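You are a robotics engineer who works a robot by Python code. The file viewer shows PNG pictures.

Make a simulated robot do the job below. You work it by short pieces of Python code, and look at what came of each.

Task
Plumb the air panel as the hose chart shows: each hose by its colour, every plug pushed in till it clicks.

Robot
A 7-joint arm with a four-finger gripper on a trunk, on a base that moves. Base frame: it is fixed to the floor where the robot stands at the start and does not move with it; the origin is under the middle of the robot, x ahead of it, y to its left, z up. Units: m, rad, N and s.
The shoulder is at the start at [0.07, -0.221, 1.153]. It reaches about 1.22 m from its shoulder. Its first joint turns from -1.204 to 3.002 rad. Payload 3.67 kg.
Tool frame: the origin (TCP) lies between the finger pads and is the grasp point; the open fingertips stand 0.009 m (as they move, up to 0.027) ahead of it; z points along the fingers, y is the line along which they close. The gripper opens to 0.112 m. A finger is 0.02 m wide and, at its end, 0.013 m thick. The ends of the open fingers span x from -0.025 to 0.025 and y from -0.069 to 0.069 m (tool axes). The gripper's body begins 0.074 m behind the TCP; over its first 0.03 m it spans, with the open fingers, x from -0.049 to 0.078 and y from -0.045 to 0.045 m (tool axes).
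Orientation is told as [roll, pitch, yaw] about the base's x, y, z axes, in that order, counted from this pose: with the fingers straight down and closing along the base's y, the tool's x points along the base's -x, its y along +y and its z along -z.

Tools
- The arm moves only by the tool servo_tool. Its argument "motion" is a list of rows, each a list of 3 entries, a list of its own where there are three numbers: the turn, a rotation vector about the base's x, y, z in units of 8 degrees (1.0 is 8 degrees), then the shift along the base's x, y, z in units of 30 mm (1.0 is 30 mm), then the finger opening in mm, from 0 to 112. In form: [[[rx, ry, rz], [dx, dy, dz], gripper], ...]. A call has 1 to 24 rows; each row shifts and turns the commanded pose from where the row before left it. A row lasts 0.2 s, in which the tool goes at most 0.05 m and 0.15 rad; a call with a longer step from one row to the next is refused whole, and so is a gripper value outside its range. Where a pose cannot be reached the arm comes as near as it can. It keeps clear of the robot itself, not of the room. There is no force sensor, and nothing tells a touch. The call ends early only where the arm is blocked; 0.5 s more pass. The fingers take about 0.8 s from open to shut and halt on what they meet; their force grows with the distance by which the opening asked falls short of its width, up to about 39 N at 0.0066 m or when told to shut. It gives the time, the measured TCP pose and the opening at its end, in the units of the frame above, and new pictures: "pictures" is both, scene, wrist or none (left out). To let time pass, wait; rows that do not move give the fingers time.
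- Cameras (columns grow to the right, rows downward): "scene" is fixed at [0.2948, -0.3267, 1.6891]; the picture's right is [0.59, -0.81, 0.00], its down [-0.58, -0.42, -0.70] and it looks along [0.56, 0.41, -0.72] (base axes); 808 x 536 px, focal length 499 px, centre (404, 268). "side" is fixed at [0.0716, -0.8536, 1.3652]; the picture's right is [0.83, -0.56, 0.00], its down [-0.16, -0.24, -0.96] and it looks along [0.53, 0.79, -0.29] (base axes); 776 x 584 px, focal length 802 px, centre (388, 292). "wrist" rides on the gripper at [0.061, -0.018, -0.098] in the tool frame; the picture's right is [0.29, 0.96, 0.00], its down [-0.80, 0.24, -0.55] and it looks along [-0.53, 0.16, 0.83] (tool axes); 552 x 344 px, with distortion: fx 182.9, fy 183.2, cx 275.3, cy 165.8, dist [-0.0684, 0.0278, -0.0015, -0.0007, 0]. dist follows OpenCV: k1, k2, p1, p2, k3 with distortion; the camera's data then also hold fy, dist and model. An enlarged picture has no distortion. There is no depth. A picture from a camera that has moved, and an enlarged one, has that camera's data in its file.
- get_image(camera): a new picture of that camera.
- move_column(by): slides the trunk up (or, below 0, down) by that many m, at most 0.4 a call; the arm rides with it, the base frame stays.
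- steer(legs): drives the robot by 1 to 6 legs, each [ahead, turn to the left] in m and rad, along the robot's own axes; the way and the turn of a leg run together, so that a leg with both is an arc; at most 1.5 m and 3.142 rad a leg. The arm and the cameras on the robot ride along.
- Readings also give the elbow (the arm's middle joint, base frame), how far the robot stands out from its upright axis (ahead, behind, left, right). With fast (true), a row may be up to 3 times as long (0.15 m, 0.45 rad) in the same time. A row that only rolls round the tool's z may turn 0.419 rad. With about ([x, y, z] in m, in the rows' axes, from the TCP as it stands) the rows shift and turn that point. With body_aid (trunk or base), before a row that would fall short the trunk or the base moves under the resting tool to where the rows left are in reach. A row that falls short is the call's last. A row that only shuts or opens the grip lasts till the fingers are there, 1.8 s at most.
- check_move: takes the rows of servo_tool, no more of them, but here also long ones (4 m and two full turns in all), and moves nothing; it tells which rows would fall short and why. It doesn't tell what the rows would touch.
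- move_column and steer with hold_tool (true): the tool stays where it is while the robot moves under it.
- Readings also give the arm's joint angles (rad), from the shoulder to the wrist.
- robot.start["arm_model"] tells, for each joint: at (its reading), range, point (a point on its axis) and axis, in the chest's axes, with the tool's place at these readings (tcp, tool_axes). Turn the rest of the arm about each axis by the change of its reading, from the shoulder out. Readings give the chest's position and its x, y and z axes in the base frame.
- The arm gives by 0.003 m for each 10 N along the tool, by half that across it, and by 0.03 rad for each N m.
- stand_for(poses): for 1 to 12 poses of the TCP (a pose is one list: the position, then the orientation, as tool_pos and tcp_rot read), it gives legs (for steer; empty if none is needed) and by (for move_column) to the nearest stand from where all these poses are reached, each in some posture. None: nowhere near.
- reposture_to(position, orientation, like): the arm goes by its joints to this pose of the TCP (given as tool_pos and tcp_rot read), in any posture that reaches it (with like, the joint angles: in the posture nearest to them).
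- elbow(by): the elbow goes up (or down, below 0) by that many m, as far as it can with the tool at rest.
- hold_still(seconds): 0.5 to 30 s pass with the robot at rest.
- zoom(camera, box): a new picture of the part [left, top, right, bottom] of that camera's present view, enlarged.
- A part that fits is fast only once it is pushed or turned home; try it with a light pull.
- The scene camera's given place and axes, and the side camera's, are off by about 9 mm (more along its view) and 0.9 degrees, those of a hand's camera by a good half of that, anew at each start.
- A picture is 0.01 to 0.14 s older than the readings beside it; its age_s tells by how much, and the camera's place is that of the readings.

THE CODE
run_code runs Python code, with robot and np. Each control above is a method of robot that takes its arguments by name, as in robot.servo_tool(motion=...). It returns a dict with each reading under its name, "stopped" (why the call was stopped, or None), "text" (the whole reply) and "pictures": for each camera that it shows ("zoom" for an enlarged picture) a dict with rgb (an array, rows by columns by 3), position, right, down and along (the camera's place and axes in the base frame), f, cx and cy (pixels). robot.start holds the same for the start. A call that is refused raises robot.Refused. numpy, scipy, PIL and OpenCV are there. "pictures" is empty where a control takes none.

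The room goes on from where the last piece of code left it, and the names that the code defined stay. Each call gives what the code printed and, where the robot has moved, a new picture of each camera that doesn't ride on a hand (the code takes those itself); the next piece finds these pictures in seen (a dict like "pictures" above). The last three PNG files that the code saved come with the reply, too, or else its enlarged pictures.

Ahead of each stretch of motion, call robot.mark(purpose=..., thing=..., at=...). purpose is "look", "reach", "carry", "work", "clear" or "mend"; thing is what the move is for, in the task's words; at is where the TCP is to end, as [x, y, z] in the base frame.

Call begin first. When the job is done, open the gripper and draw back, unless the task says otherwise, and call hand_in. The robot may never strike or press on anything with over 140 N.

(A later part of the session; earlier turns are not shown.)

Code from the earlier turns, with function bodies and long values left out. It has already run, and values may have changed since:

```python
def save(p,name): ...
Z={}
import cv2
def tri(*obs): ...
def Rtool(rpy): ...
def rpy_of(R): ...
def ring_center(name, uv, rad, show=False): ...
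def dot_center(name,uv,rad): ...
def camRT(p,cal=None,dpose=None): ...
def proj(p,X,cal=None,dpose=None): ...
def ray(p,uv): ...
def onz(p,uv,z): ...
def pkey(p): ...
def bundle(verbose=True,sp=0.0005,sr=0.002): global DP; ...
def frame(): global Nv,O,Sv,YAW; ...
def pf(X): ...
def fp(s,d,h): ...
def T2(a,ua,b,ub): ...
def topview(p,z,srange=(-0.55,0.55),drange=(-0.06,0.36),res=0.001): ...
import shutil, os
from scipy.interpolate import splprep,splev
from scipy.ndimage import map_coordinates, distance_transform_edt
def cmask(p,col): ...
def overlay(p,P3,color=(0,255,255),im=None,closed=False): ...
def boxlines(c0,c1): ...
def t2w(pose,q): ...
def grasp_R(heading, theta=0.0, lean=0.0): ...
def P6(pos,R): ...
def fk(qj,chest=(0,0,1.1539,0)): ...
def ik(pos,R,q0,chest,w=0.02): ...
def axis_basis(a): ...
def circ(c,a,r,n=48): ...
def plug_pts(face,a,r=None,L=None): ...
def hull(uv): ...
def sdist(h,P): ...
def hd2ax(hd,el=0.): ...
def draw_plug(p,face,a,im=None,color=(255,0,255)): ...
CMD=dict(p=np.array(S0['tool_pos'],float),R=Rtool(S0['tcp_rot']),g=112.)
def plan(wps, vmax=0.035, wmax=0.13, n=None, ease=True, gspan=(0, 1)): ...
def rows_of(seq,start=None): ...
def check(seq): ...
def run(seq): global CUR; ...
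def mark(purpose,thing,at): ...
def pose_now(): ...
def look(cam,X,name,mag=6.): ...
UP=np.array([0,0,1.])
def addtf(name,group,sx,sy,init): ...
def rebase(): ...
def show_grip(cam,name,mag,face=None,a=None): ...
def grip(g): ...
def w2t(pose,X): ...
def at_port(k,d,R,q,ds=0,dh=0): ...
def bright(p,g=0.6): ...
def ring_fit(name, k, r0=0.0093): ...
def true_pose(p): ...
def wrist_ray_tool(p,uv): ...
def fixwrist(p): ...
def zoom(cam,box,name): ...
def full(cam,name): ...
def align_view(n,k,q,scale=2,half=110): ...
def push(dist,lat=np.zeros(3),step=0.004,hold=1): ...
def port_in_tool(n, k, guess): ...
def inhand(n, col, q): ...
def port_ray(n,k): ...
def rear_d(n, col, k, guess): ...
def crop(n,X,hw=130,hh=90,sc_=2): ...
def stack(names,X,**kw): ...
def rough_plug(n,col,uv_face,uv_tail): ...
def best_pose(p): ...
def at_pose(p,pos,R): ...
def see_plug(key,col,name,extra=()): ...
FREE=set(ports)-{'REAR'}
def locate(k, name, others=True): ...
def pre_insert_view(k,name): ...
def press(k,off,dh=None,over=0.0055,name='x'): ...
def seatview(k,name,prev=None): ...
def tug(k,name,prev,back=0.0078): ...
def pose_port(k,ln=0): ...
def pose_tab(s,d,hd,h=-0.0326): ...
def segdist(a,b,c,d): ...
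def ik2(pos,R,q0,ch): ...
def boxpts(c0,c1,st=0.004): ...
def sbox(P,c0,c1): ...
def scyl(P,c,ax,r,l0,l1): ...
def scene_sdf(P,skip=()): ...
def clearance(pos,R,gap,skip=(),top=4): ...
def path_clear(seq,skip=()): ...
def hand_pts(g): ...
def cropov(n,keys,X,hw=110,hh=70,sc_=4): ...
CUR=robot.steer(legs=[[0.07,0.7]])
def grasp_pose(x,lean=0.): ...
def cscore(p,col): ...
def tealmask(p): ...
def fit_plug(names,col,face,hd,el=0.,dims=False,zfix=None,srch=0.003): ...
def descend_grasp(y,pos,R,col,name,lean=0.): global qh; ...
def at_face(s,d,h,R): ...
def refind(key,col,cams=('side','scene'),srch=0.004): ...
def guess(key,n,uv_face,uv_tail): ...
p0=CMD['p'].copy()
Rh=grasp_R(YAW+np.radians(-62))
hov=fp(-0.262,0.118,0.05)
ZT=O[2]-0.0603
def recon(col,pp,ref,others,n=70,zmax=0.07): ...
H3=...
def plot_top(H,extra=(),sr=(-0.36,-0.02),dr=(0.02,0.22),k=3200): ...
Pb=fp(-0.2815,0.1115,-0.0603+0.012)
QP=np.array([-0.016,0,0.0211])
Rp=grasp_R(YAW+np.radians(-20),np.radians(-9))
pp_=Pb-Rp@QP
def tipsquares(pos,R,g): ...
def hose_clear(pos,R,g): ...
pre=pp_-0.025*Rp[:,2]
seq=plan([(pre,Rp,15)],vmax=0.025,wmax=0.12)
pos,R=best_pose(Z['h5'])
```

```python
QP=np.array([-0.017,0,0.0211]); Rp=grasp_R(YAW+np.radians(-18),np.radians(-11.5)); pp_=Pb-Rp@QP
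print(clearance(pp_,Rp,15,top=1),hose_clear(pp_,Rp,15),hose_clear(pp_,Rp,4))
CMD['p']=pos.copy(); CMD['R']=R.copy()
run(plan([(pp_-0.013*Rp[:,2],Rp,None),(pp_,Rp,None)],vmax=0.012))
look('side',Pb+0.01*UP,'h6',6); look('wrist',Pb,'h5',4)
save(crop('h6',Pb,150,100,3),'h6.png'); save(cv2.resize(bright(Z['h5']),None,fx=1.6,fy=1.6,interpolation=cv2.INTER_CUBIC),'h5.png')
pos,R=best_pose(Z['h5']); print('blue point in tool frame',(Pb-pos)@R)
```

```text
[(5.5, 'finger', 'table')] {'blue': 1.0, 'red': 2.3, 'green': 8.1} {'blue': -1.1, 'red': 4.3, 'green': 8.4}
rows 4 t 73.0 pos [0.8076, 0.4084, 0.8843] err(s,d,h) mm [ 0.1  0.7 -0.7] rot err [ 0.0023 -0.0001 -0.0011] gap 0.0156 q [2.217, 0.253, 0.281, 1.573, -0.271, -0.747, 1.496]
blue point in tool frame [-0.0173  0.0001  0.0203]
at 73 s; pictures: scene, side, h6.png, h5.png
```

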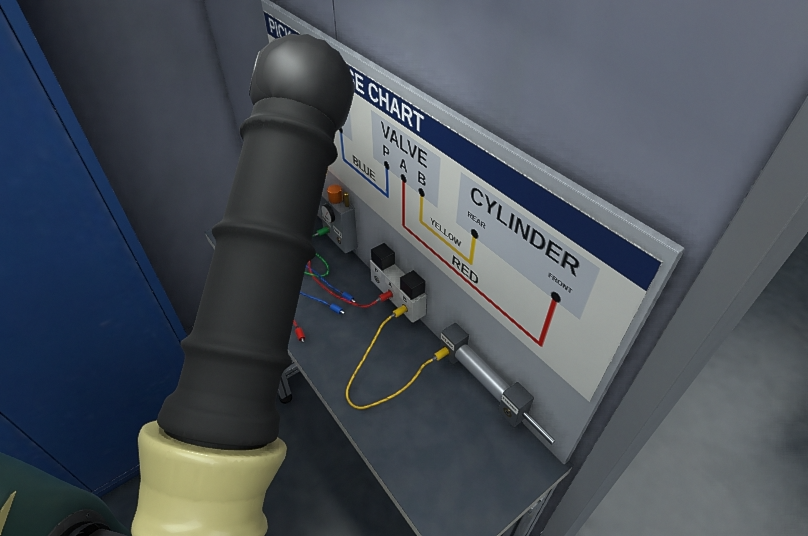

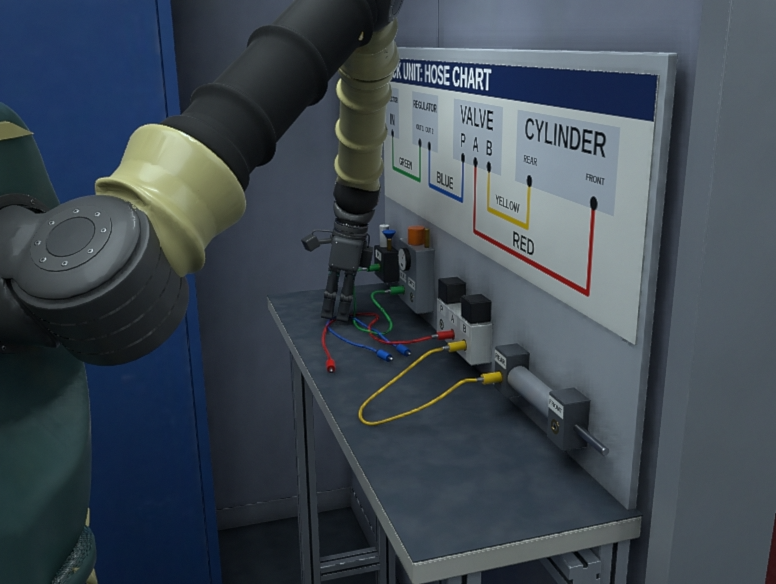

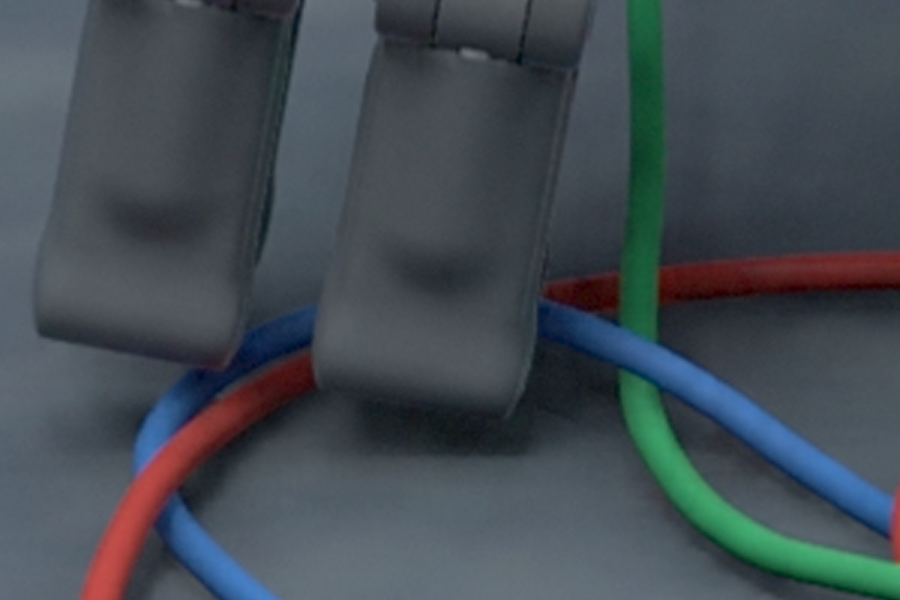

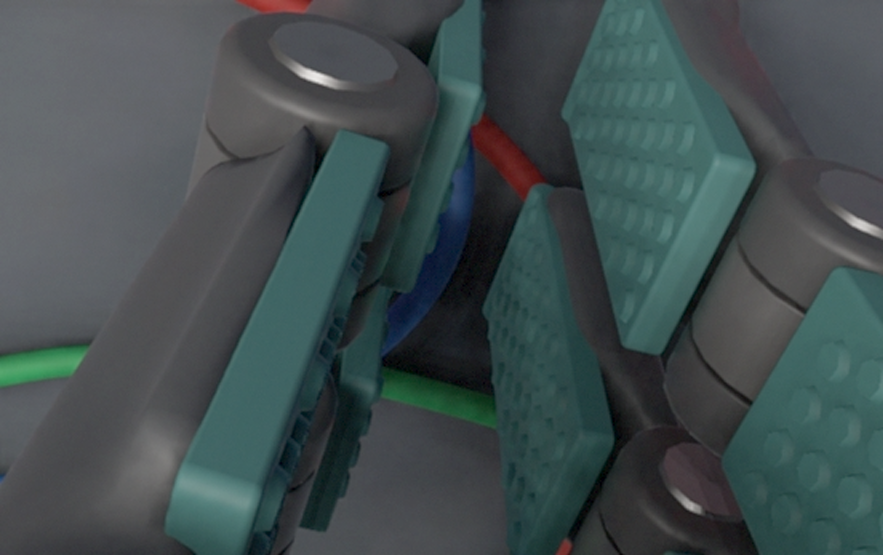

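```python
grip(1.0)
def held(): return pf(CMD['p']+CMD['R']@QP)+[0,0,0.0603]
def hold_at(s,d,hh,R): return fp(s,d,hh-0.0603)-R@QP
def weave(X=None,mag=3.6):
    X=fp(-0.24,0.11,0.0) if X is None else X
    look('side',X,'h1',mag); full('wrist','h2'); save(cv2.resize(bright(Z['h2'],0.75),None,fx=2,fy=2,interpolation=cv2.INTER_CUBIC),'h2.png'); print('held at',held())
if CUR['finger_gap']>0.0015:
    mark('work','draw the blue hose out from under the red one',hold_at(-0.42,0.11,0.25,Rp))
    R1=grasp_R(YAW+np.radians(-14),np.radians(-6))
    seq=plan([(hold_at(-0.286,0.1115,0.03,Rp),Rp,None),(hold_at(-0.315,0.11,0.07,R1),R1,None)],vmax=0.014); path_clear(seq); run(seq)
weave()
```

```text
rows 1 t 73.5 pos [0.8079, 0.4083, 0.884] err(s,d,h) mm [ 0.1  0.4 -1. ] rot err [ 0.0023 -0.0001 -0.0011] gap 0.0028 q [2.215, 0.255, 0.281, 1.573, -0.271, -0.747, 1.494]
least clearance [((12.1, 'finger', 'table'), 0), ((23.8, 'finger', 'table'), 1), ((34.9, 'finger', 'table'), 2)]
rows 7 t 75.4 pos [0.8186, 0.4408, 0.9401] err(s,d,h) mm [-0.9 -1.3 -1.6] rot err [ 0.0015 -0.0052 -0.0079] gap 0.0028 q [2.265, 0.171, 0.279, 1.501, -0.3, -0.845, 1.508]
held at [-0.315  0.11   0.07 ]
at 75 s; pictures: scene, side, h1.png, h2.png
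```

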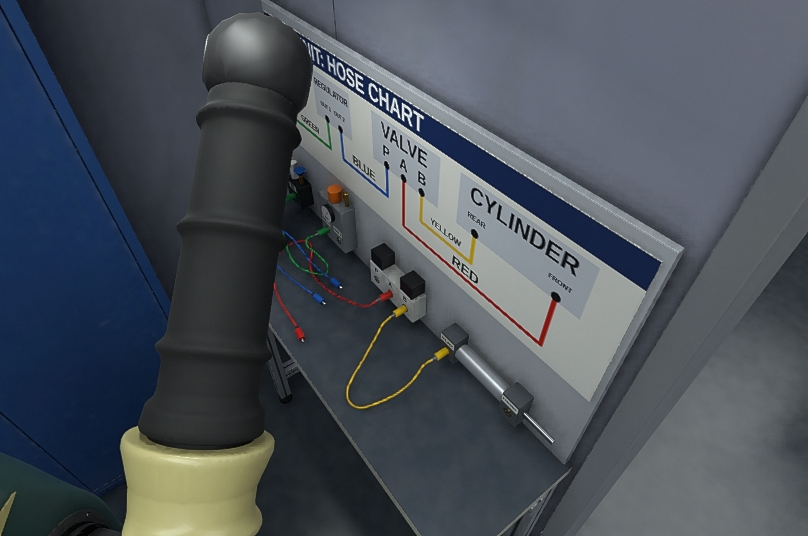

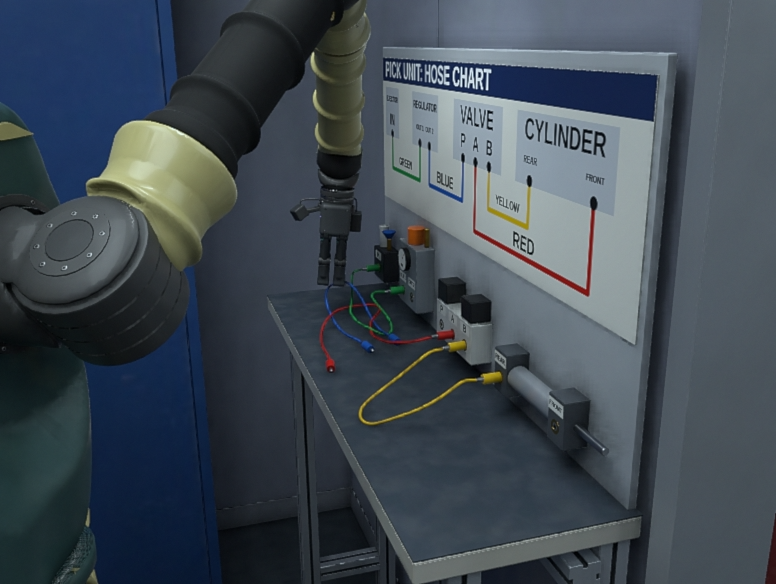

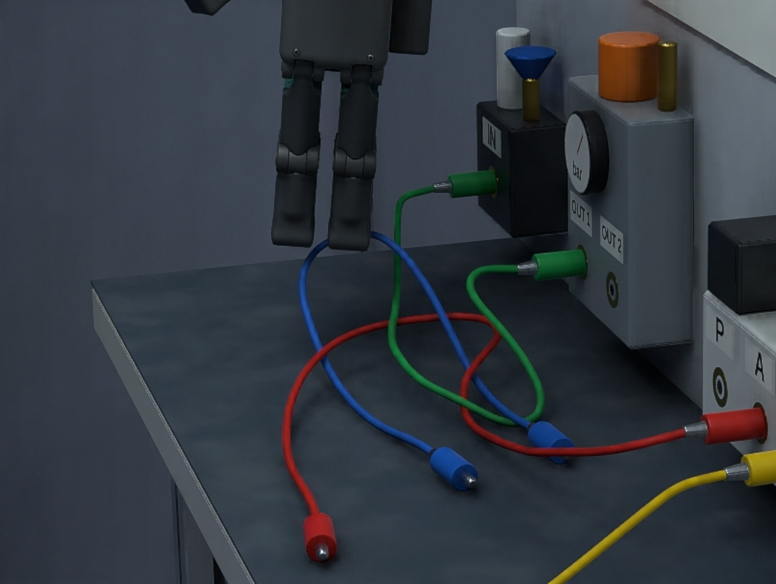

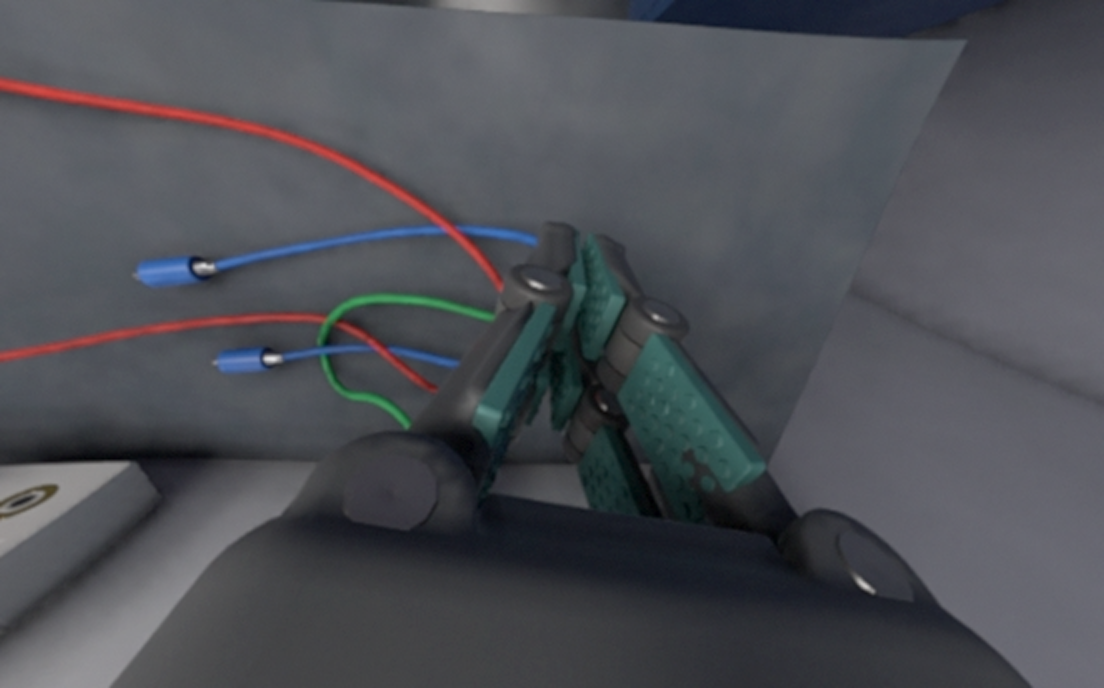

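```python
R2=grasp_R(YAW+np.radians(-10),np.radians(-2))
seq=plan([(hold_at(-0.328,0.106,0.135,R2),R2,None)],vmax=0.014); path_clear(seq); run(seq)
weave()
```

```text
least clearance [((70.7, 'finger', 'table'), 0), ((80.7, 'finger', 'plugOUT1'), 1), ((84.7, 'finger', 'plugOUT1'), 2)]
rows 7 t 77.1 pos [0.8219, 0.4513, 1.0045] err(s,d,h) mm [ 0.3  0.9 -1.1] rot err [-0.0009 -0.0017 -0.0013] gap 0.0028 q [2.33, 0.136, 0.284, 1.461, -0.332, -0.941, 1.475]
held at [-0.328  0.106  0.135]
at 77 s; pictures: scene, side, h1.png, h2.png
```

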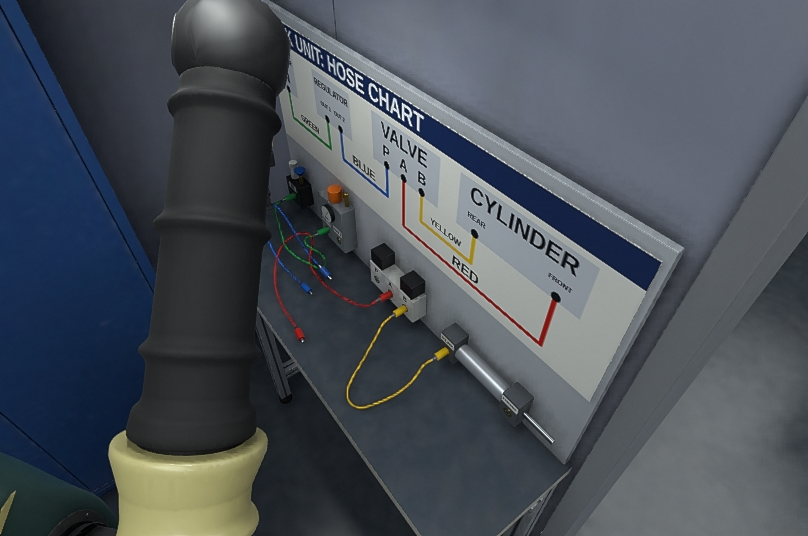

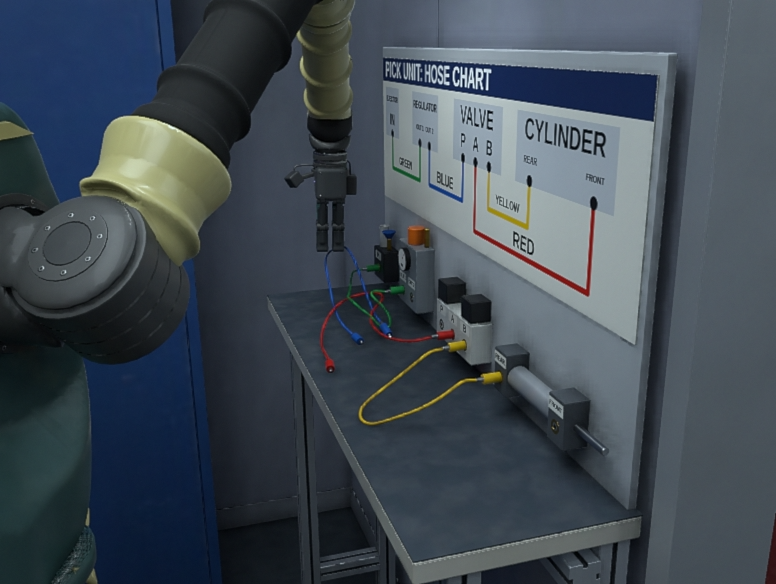

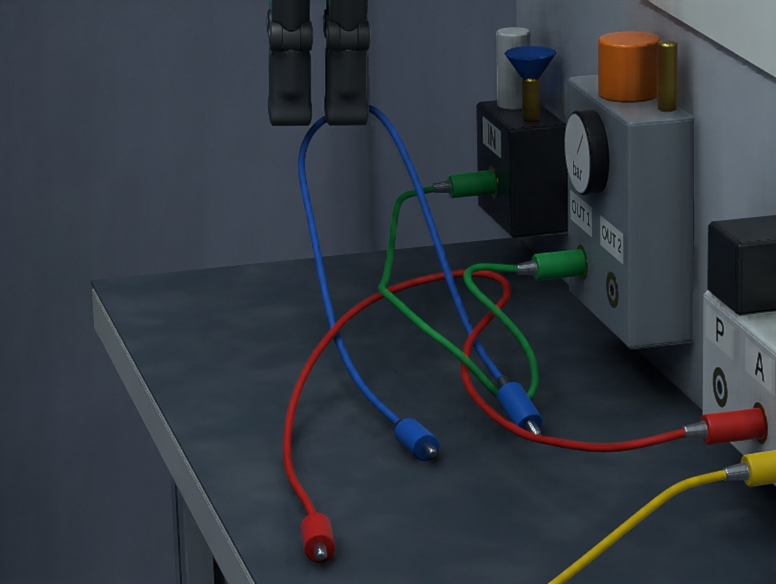

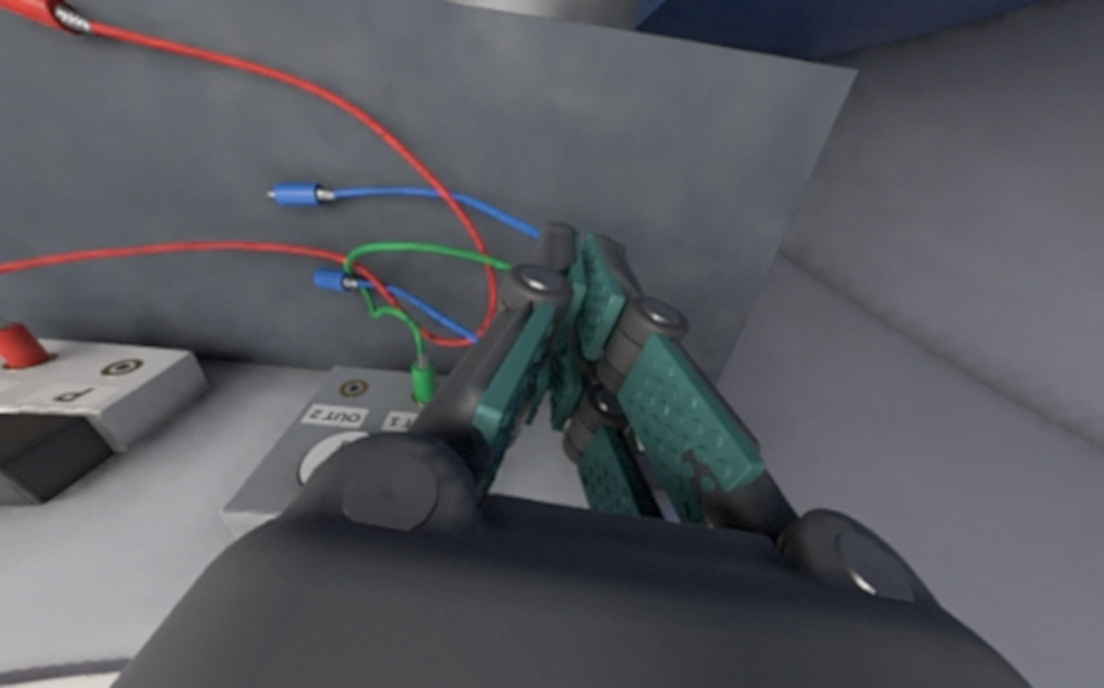

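```python
R3=grasp_R(YAW+np.radians(-10),0)
seq=plan([(hold_at(-0.338,0.102,0.175,R3),R3,None)],vmax=0.012); run(seq)
weave(); look('scene',fp(-0.24,0.08,-0.02),'h3',6)
```

```text
rows 6 t 78.9 pos [0.8295, 0.4588, 1.0442] err(s,d,h) mm [ 1.1 -0.9 -0.8] rot err [ 0.0009  0.0018 -0.0013] gap 0.0028 q [2.363, 0.112, 0.278, 1.422, -0.325, -1.0, 1.473]
held at [-0.338  0.102  0.175]
at 79 s; pictures: scene, side, h1.png, h2.png, h3.png
```

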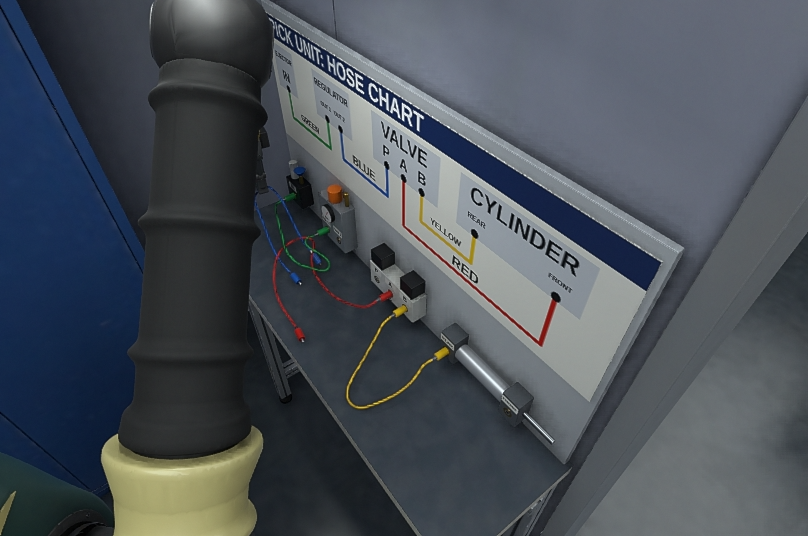

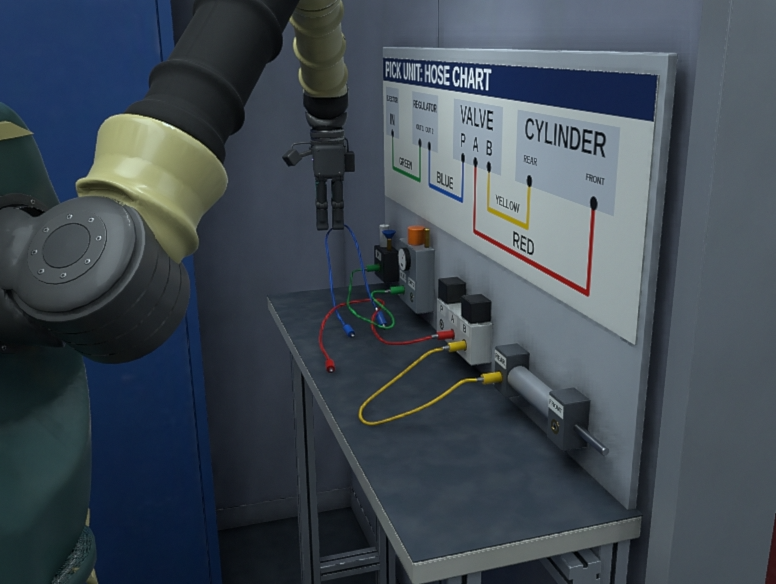

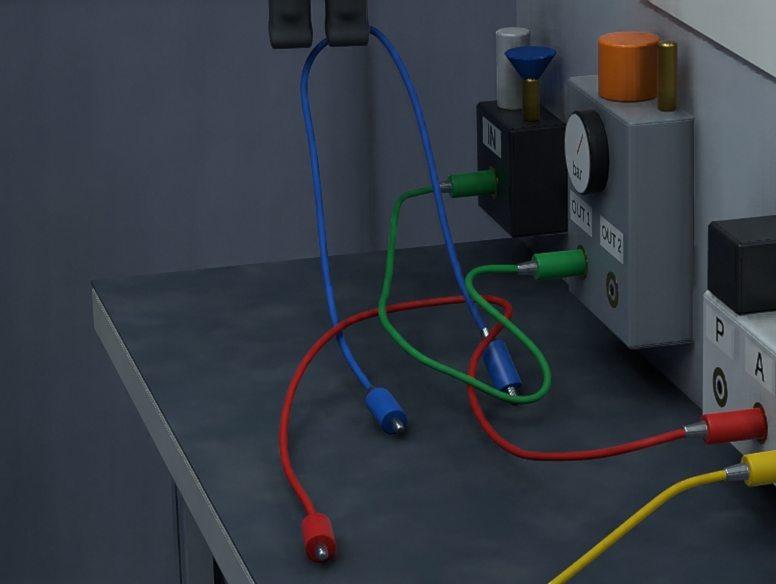

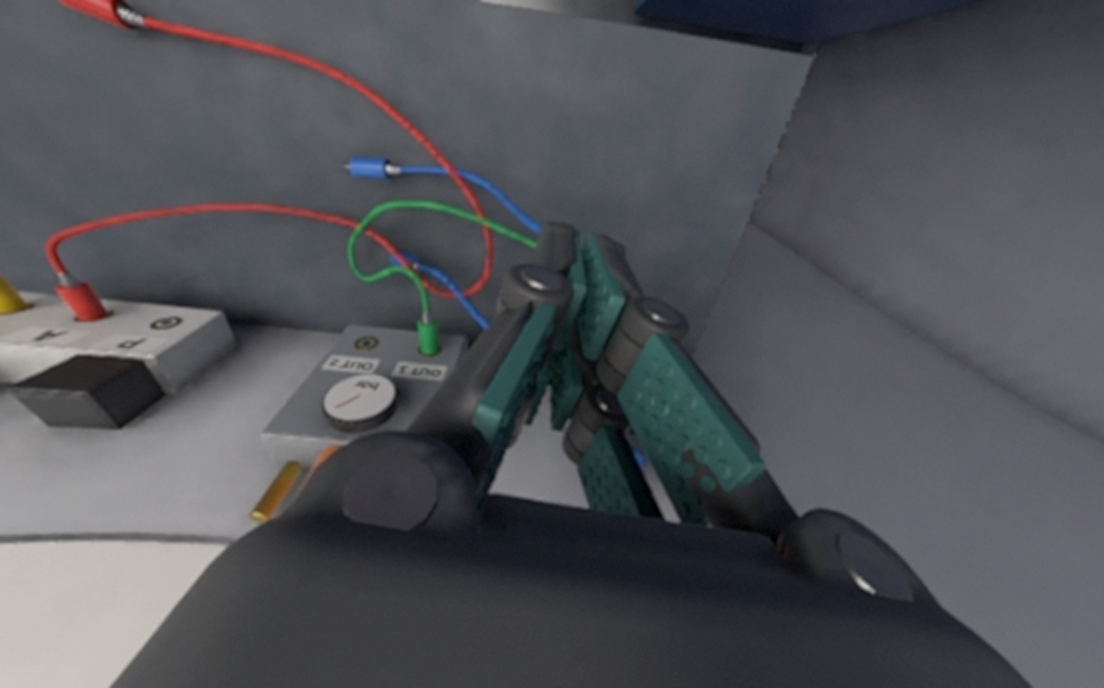

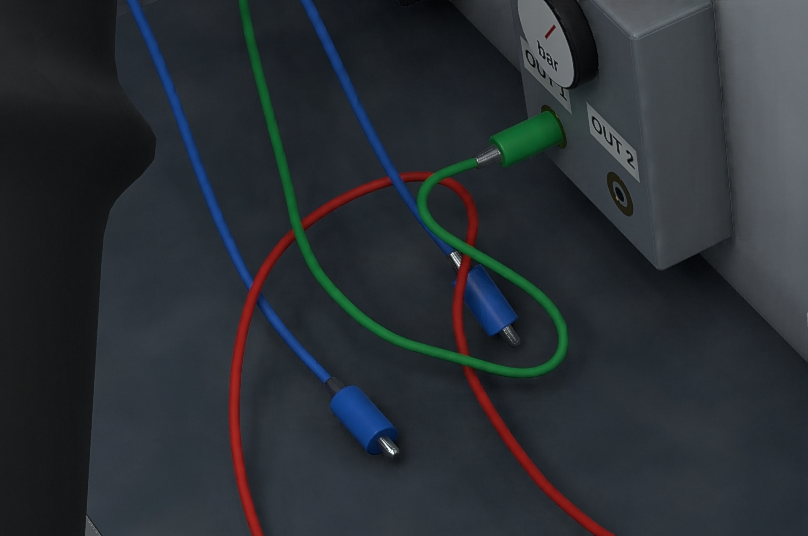

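```python
seq=plan([(hold_at(-0.372,0.10,0.21,R3),R3,None)],vmax=0.012); path_clear(seq); run(seq)
weave(fp(-0.28,0.11,0.02)); look('scene',fp(-0.27,0.08,-0.02),'h3',6)
```

```text
least clearance [((98.4, 'back', 'panel'), 5), ((98.5, 'back', 'panel'), 4), ((98.8, 'back', 'panel'), 3)]
rows 6 t 80.6 pos [0.8398, 0.4924, 1.0798] err(s,d,h) mm [-0.1  1.1 -0.2] rot err [-0.0009  0.0027 -0.0013] gap 0.0028 q [2.337, 0.087, 0.304, 1.295, -0.311, -1.1, 1.468]
held at [-0.372  0.1    0.21 ]
at 81 s; pictures: scene, side, h1.png, h2.png, h3.png
```

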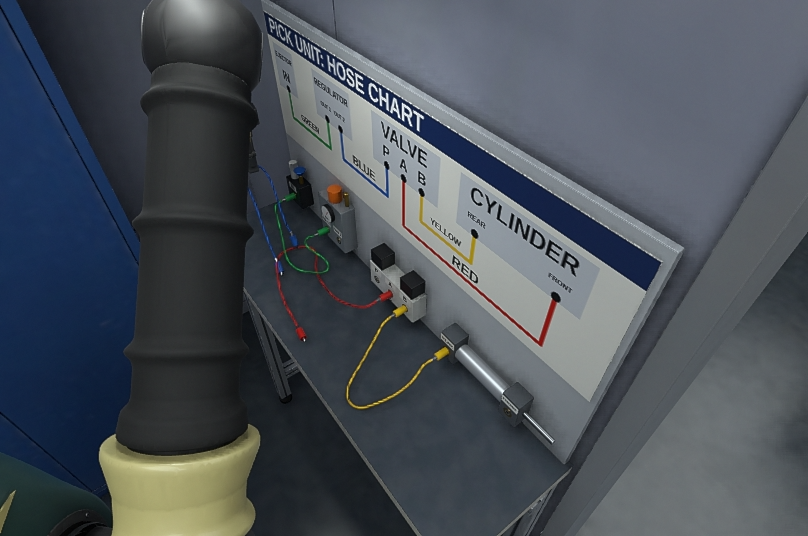

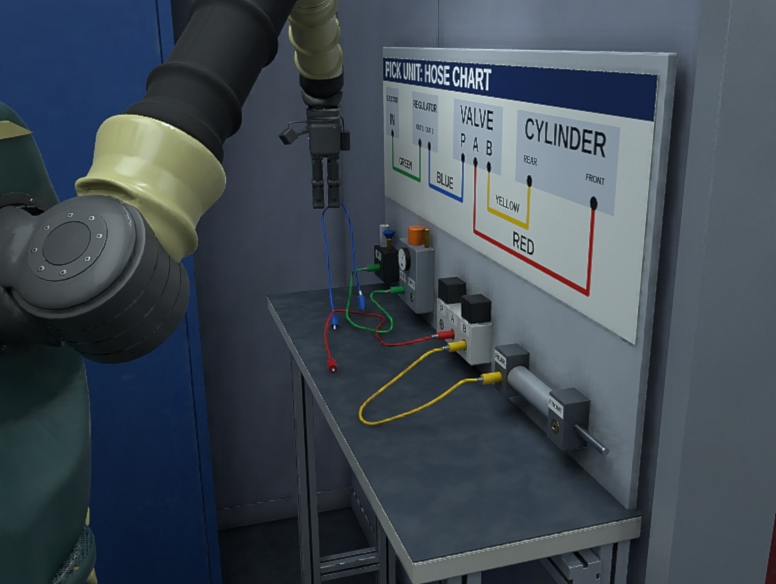

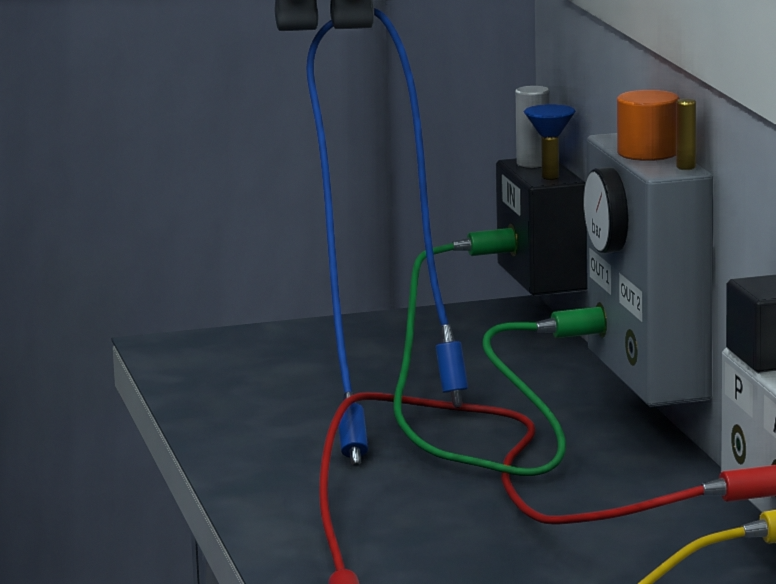

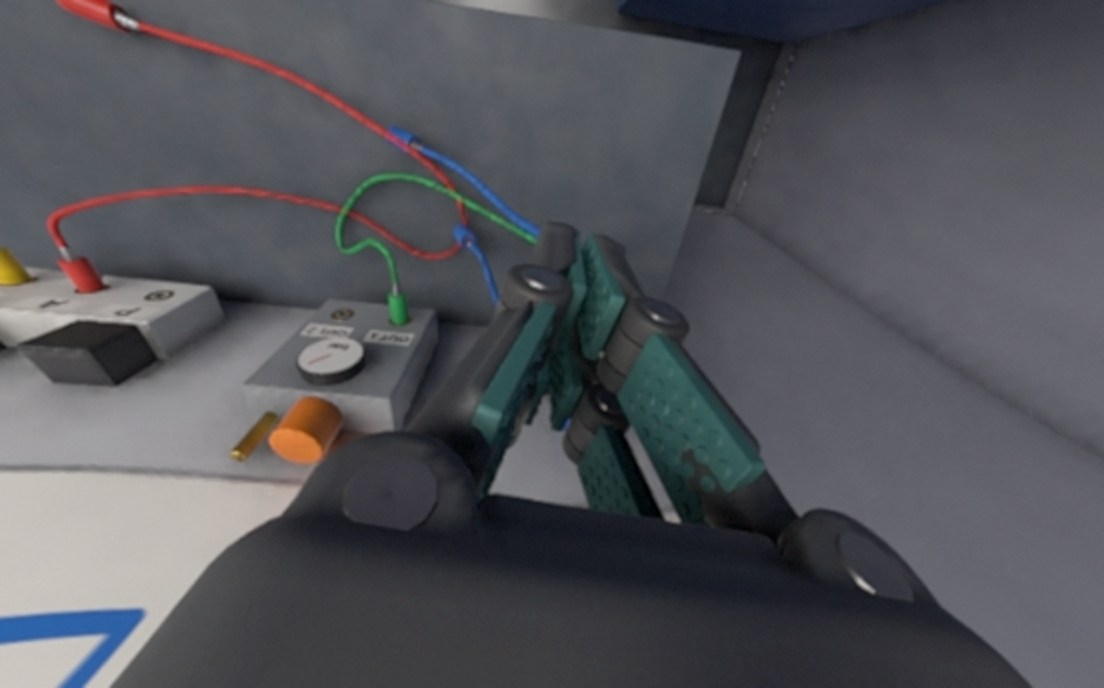

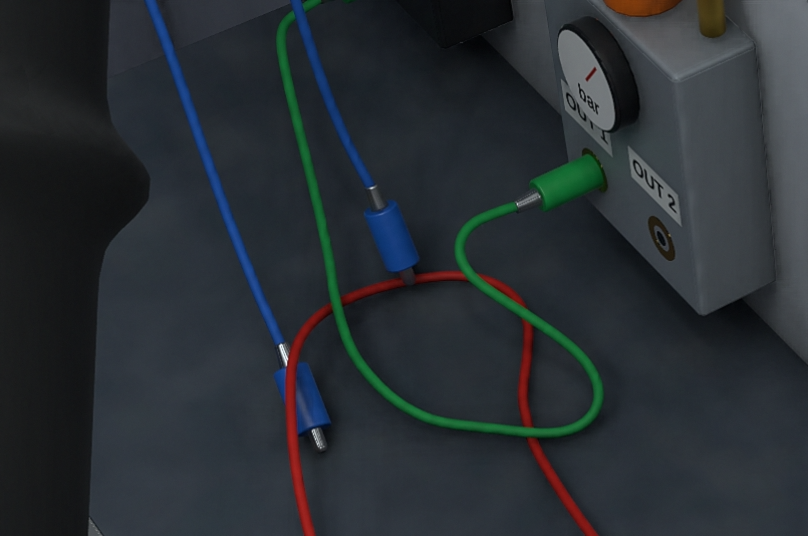

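```python
seq=plan([(hold_at(-0.395,0.10,0.255,R3),R3,None)],vmax=0.012); path_clear(seq); run(seq)
weave(fp(-0.28,0.11,0.02)); look('scene',fp(-0.27,0.09,-0.02),'h3',5)
```

```text
least clearance [((98.4, 'back', 'panel'), 0), ((98.4, 'back', 'panel'), 1), ((98.4, 'back', 'panel'), 2)]
rows 6 t 82.5 pos [0.8468, 0.5134, 1.1243] err(s,d,h) mm [ 0.8  0.6 -0.7] rot err [-0.0009  0.0027 -0.0013] gap 0.0028 q [2.334, 0.063, 0.314, 1.183, -0.286, -1.199, 1.452]
held at [-0.395  0.1    0.255]
at 83 s; pictures: scene, side, h1.png, h2.png, h3.png
```

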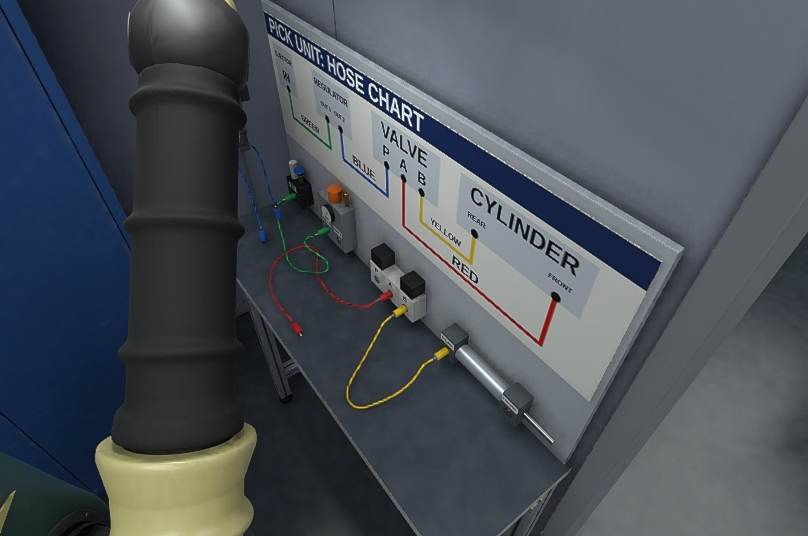

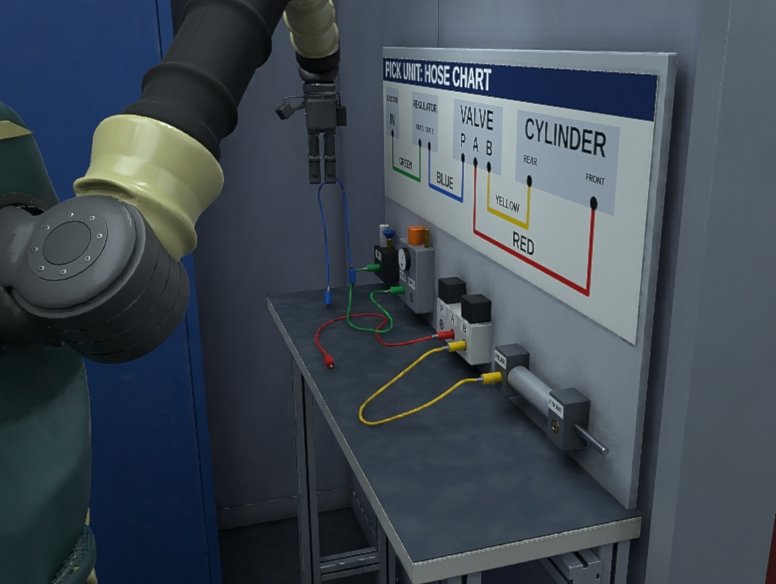

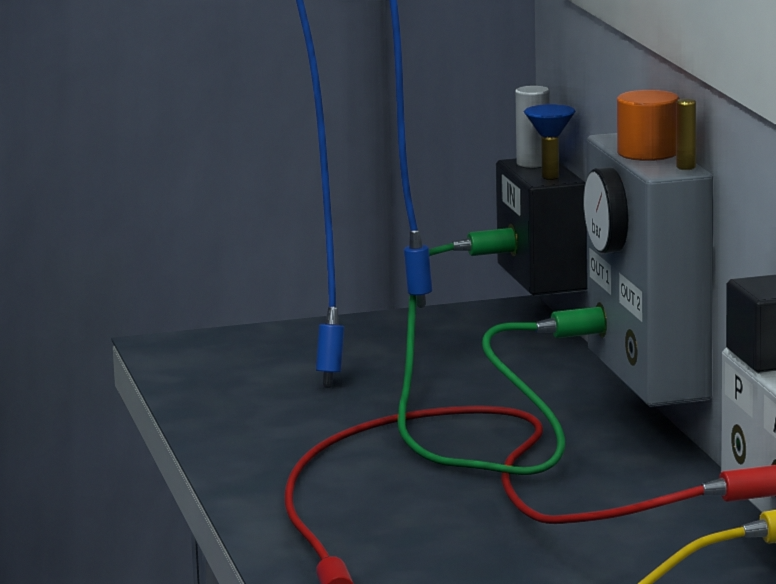

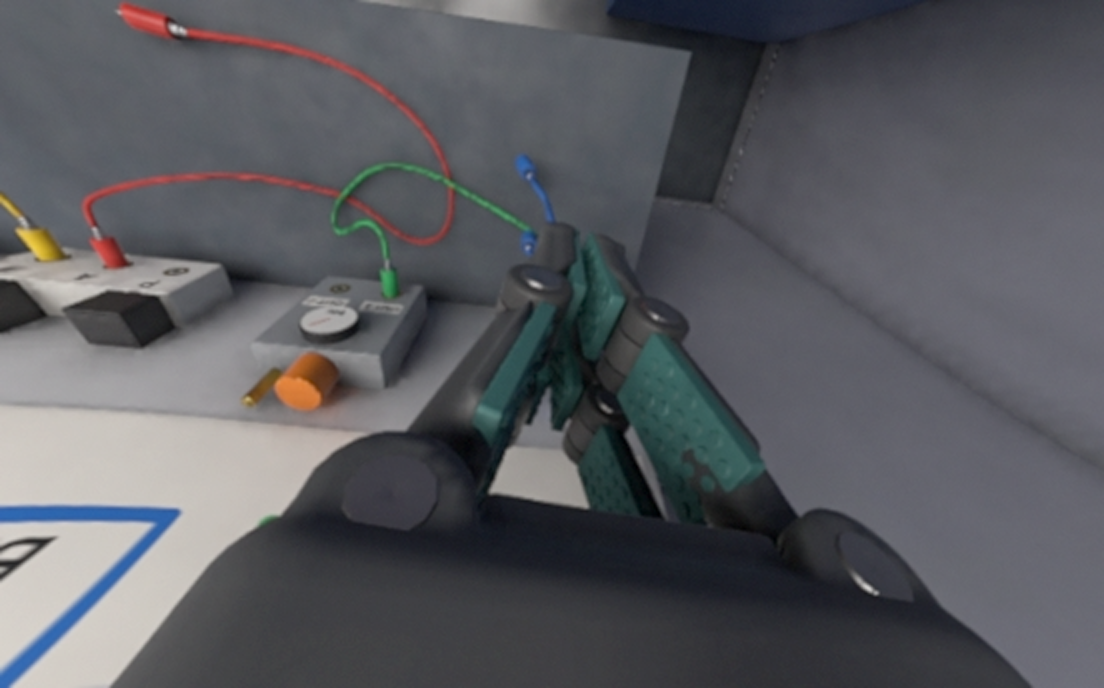

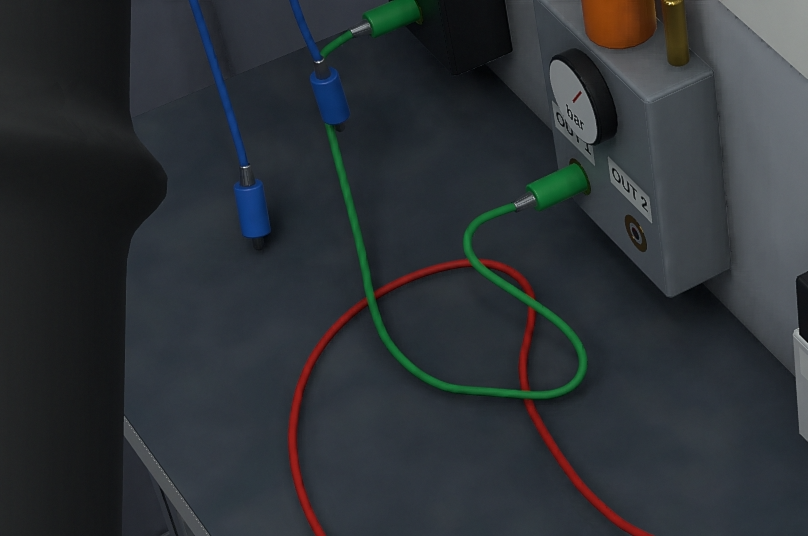

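```python
for k,a,b in [('b2 tip',(329,386),(258,249)),('b1 tip',(420,306),(339,131)),('b2 tail',(333,307),(246,166)),('b1 tail',(414,231),(319,60))]:
    X,e=tri((Z['h1'],a),(Z['h3'],b)); print(k,pf(X)+[0,0,0.0603],e[0])
p=look('scene',fp(-0.13,0.11,-0.05),'h7',3.2); os.remove('h7.png')
save(topview(p,ZT+0.003,(-0.36,0.14),(-0.02,0.25),0.0005),'top.png')
look('side',fp(-0.13,0.11,-0.04),'h8',4)
print(pf(np.array(CUR['elbow'])))
```

```text
b2 tip [-0.3666  0.125   0.0014] 0.000863846170789851
b1 tip [-0.3807  0.067   0.0384] 0.00014979113153467468
b2 tail [-0.3772  0.1179  0.044 ] 1.376182251003931e-06
b1 tail [-0.3832  0.0684  0.0819] 0.00020579473469107163
[0.0374 0.2604 0.5798]
at 83 s; pictures: top.png, h8.png
```

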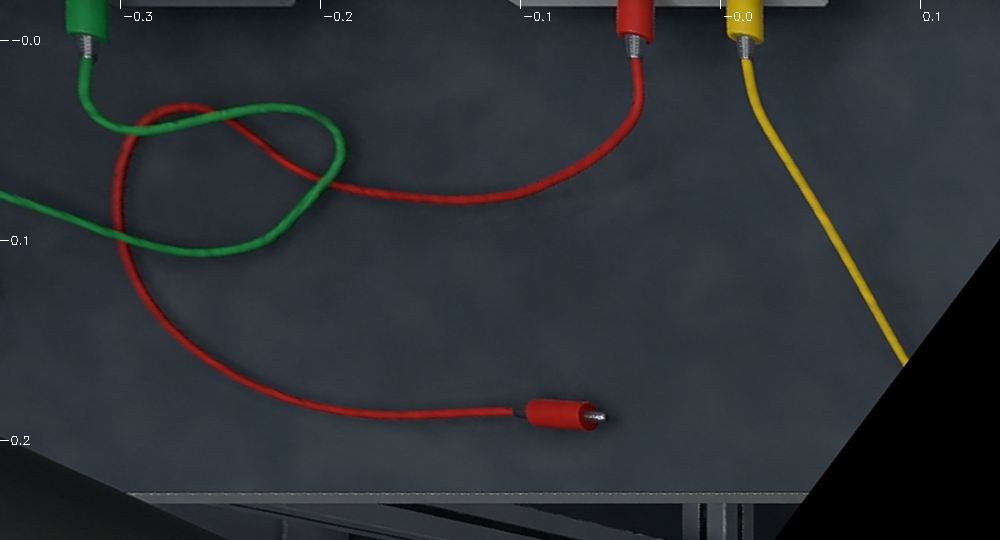

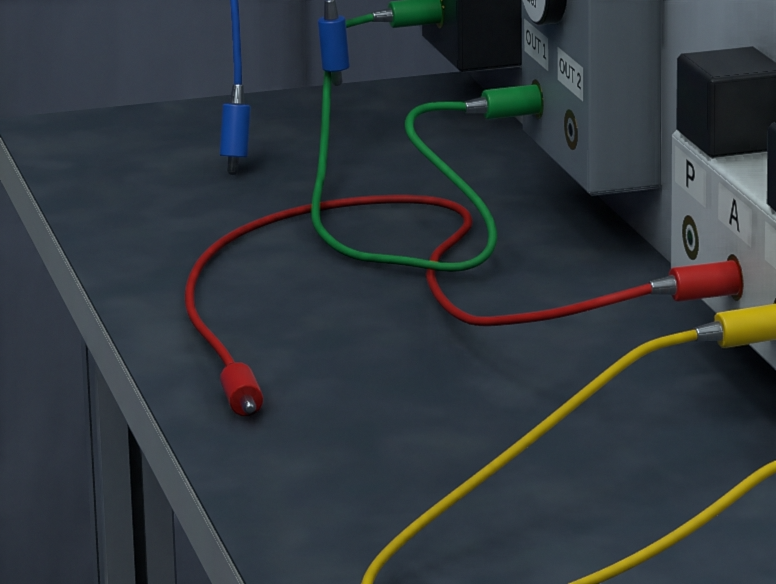

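```python
R4=grasp_R(YAW+np.radians(-4))
seq=plan([(hold_at(-0.35,0.138,0.283,R3),R3,None),(hold_at(-0.03,0.146,0.28,R4),R4,None),(hold_at(0.022,0.146,0.256,R4),R4,None)],vmax=0.028)
check(seq); path_clear(seq); mark('carry','blue hose, laid down free of the weave',hold_at(-0.22,0.14,0.012,R4)); run(seq)
look('side',fp(-0.03,0.13,0.0),'h1',3.5); print(held())
```

```text
check: every row is in reach
least clearance [((107.7, 'back', 'panel'), 0), ((124.0, 'back', 'panel'), 1), ((137.4, 'back', 'panel'), 2)]
rows 18 t 87.2 pos [0.6792, 0.1273, 1.1267] err(s,d,h) mm [0.3 1.6 0.7] rot err [ 0.0017 -0.0039 -0.003 ] gap 0.0028 q [2.958, 0.775, 0.293, 2.215, -0.894, -1.155, 1.758]
[0.022 0.146 0.256]
at 87 s; pictures: scene, side, h1.png
```

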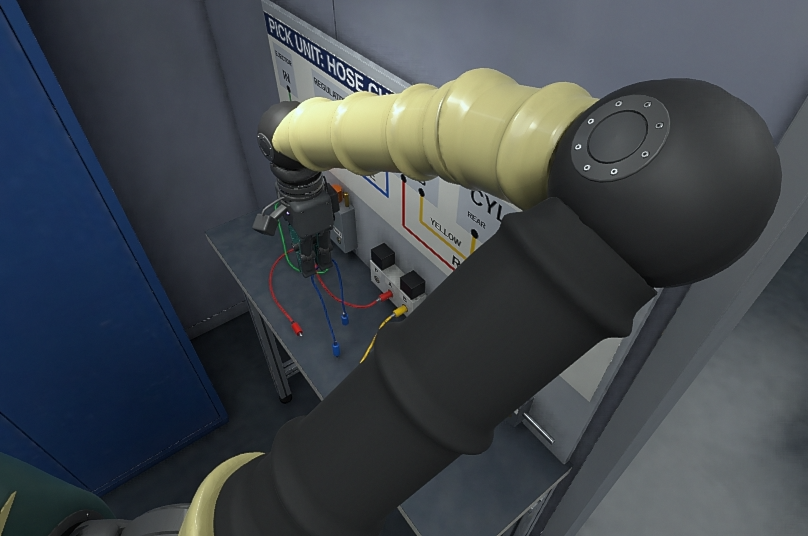

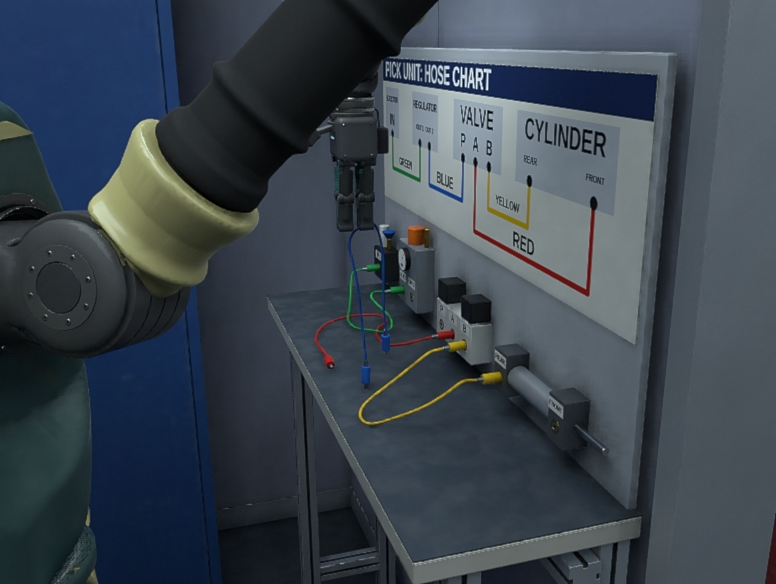

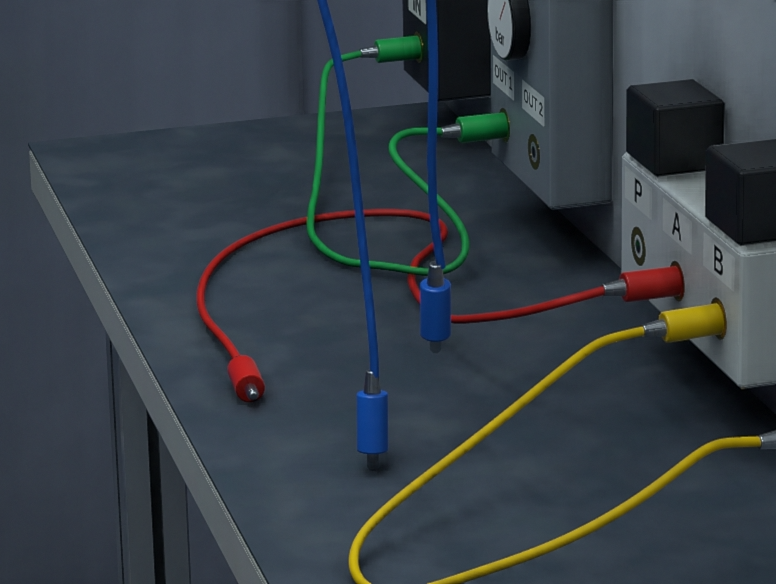

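```python
print('elbow',CUR['elbow'],pf(np.array(CUR['elbow'])))
s_=seen['scene']; s_['cam']='scene'
for k,a,b in [('b2 tip',(373,469),(336.5,359.5)),('b1 tip',(435,352),(346,327))]:
    X,e=tri((Z['h1'],a),(s_,b)); print(k,pf(X)+[0,0,0.0603],e[0])
seq=plan([(hold_at(-0.02,0.146,0.236,R4),R4,None),(hold_at(-0.085,0.146,0.185,R4),R4,None),(hold_at(-0.15,0.145,0.12,R4),R4,None)],vmax=0.02)
check(seq); path_clear(seq)
```

```text
elbow [0.5702, -0.3096, 1.5202] [0.4707 0.1408 0.611 ]
b2 tip [0.0373 0.1592 0.0043] 0.001916574399325378
b1 tip [0.0069 0.1176 0.0434] 0.001434847875193356
check: every row is in reach
least clearance [((115.0, 'finger', 'table'), 12), ((119.3, 'finger', 'table'), 11), ((129.2, 'finger', 'table'), 10)]
at 91 s; pictures: scene, side
```

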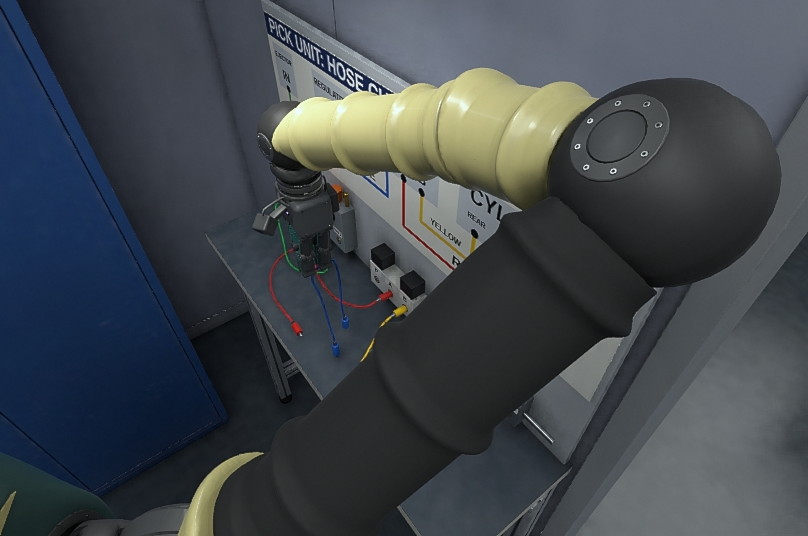

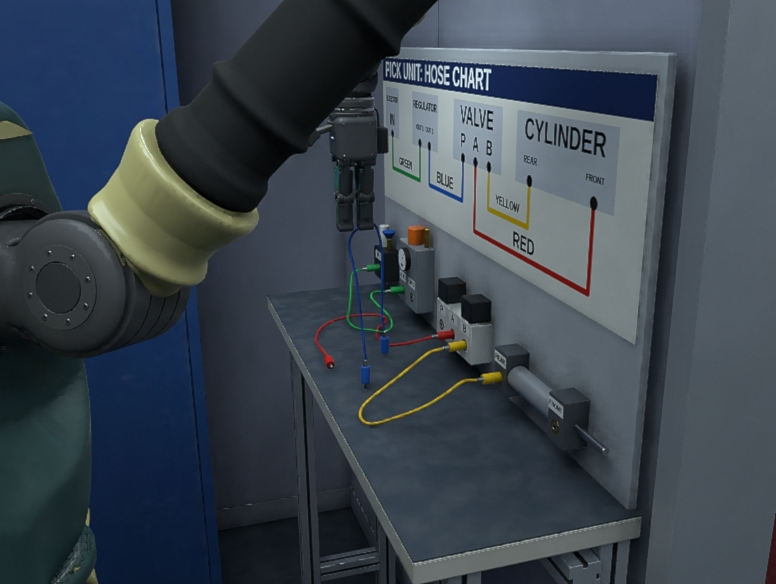

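```python
seq=plan([(hold_at(0.008,0.146,0.246,R4),R4,None),(hold_at(-0.03,0.146,0.224,R4),R4,None),(hold_at(-0.085,0.146,0.18,R4),R4,None),(hold_at(-0.15,0.145,0.115,R4),R4,None)],vmax=0.02)
run(seq); look('side',fp(-0.08,0.13,-0.02),'h1',4); look('scene',fp(-0.06,0.13,-0.05),'h3',4); print(held())
```

```text
rows 13 t 96.8 pos [0.7321, 0.2924, 0.9837] err(s,d,h) mm [-1.1  0.3 -1.3] rot err [-0.0001 -0.0032 -0.003 ] gap 0.0028 q [2.464, 0.52, 0.445, 1.969, -0.929, -0.888, 1.829]
[-0.15   0.145  0.115]
at 97 s; pictures: scene, side, h1.png, h3.png
```

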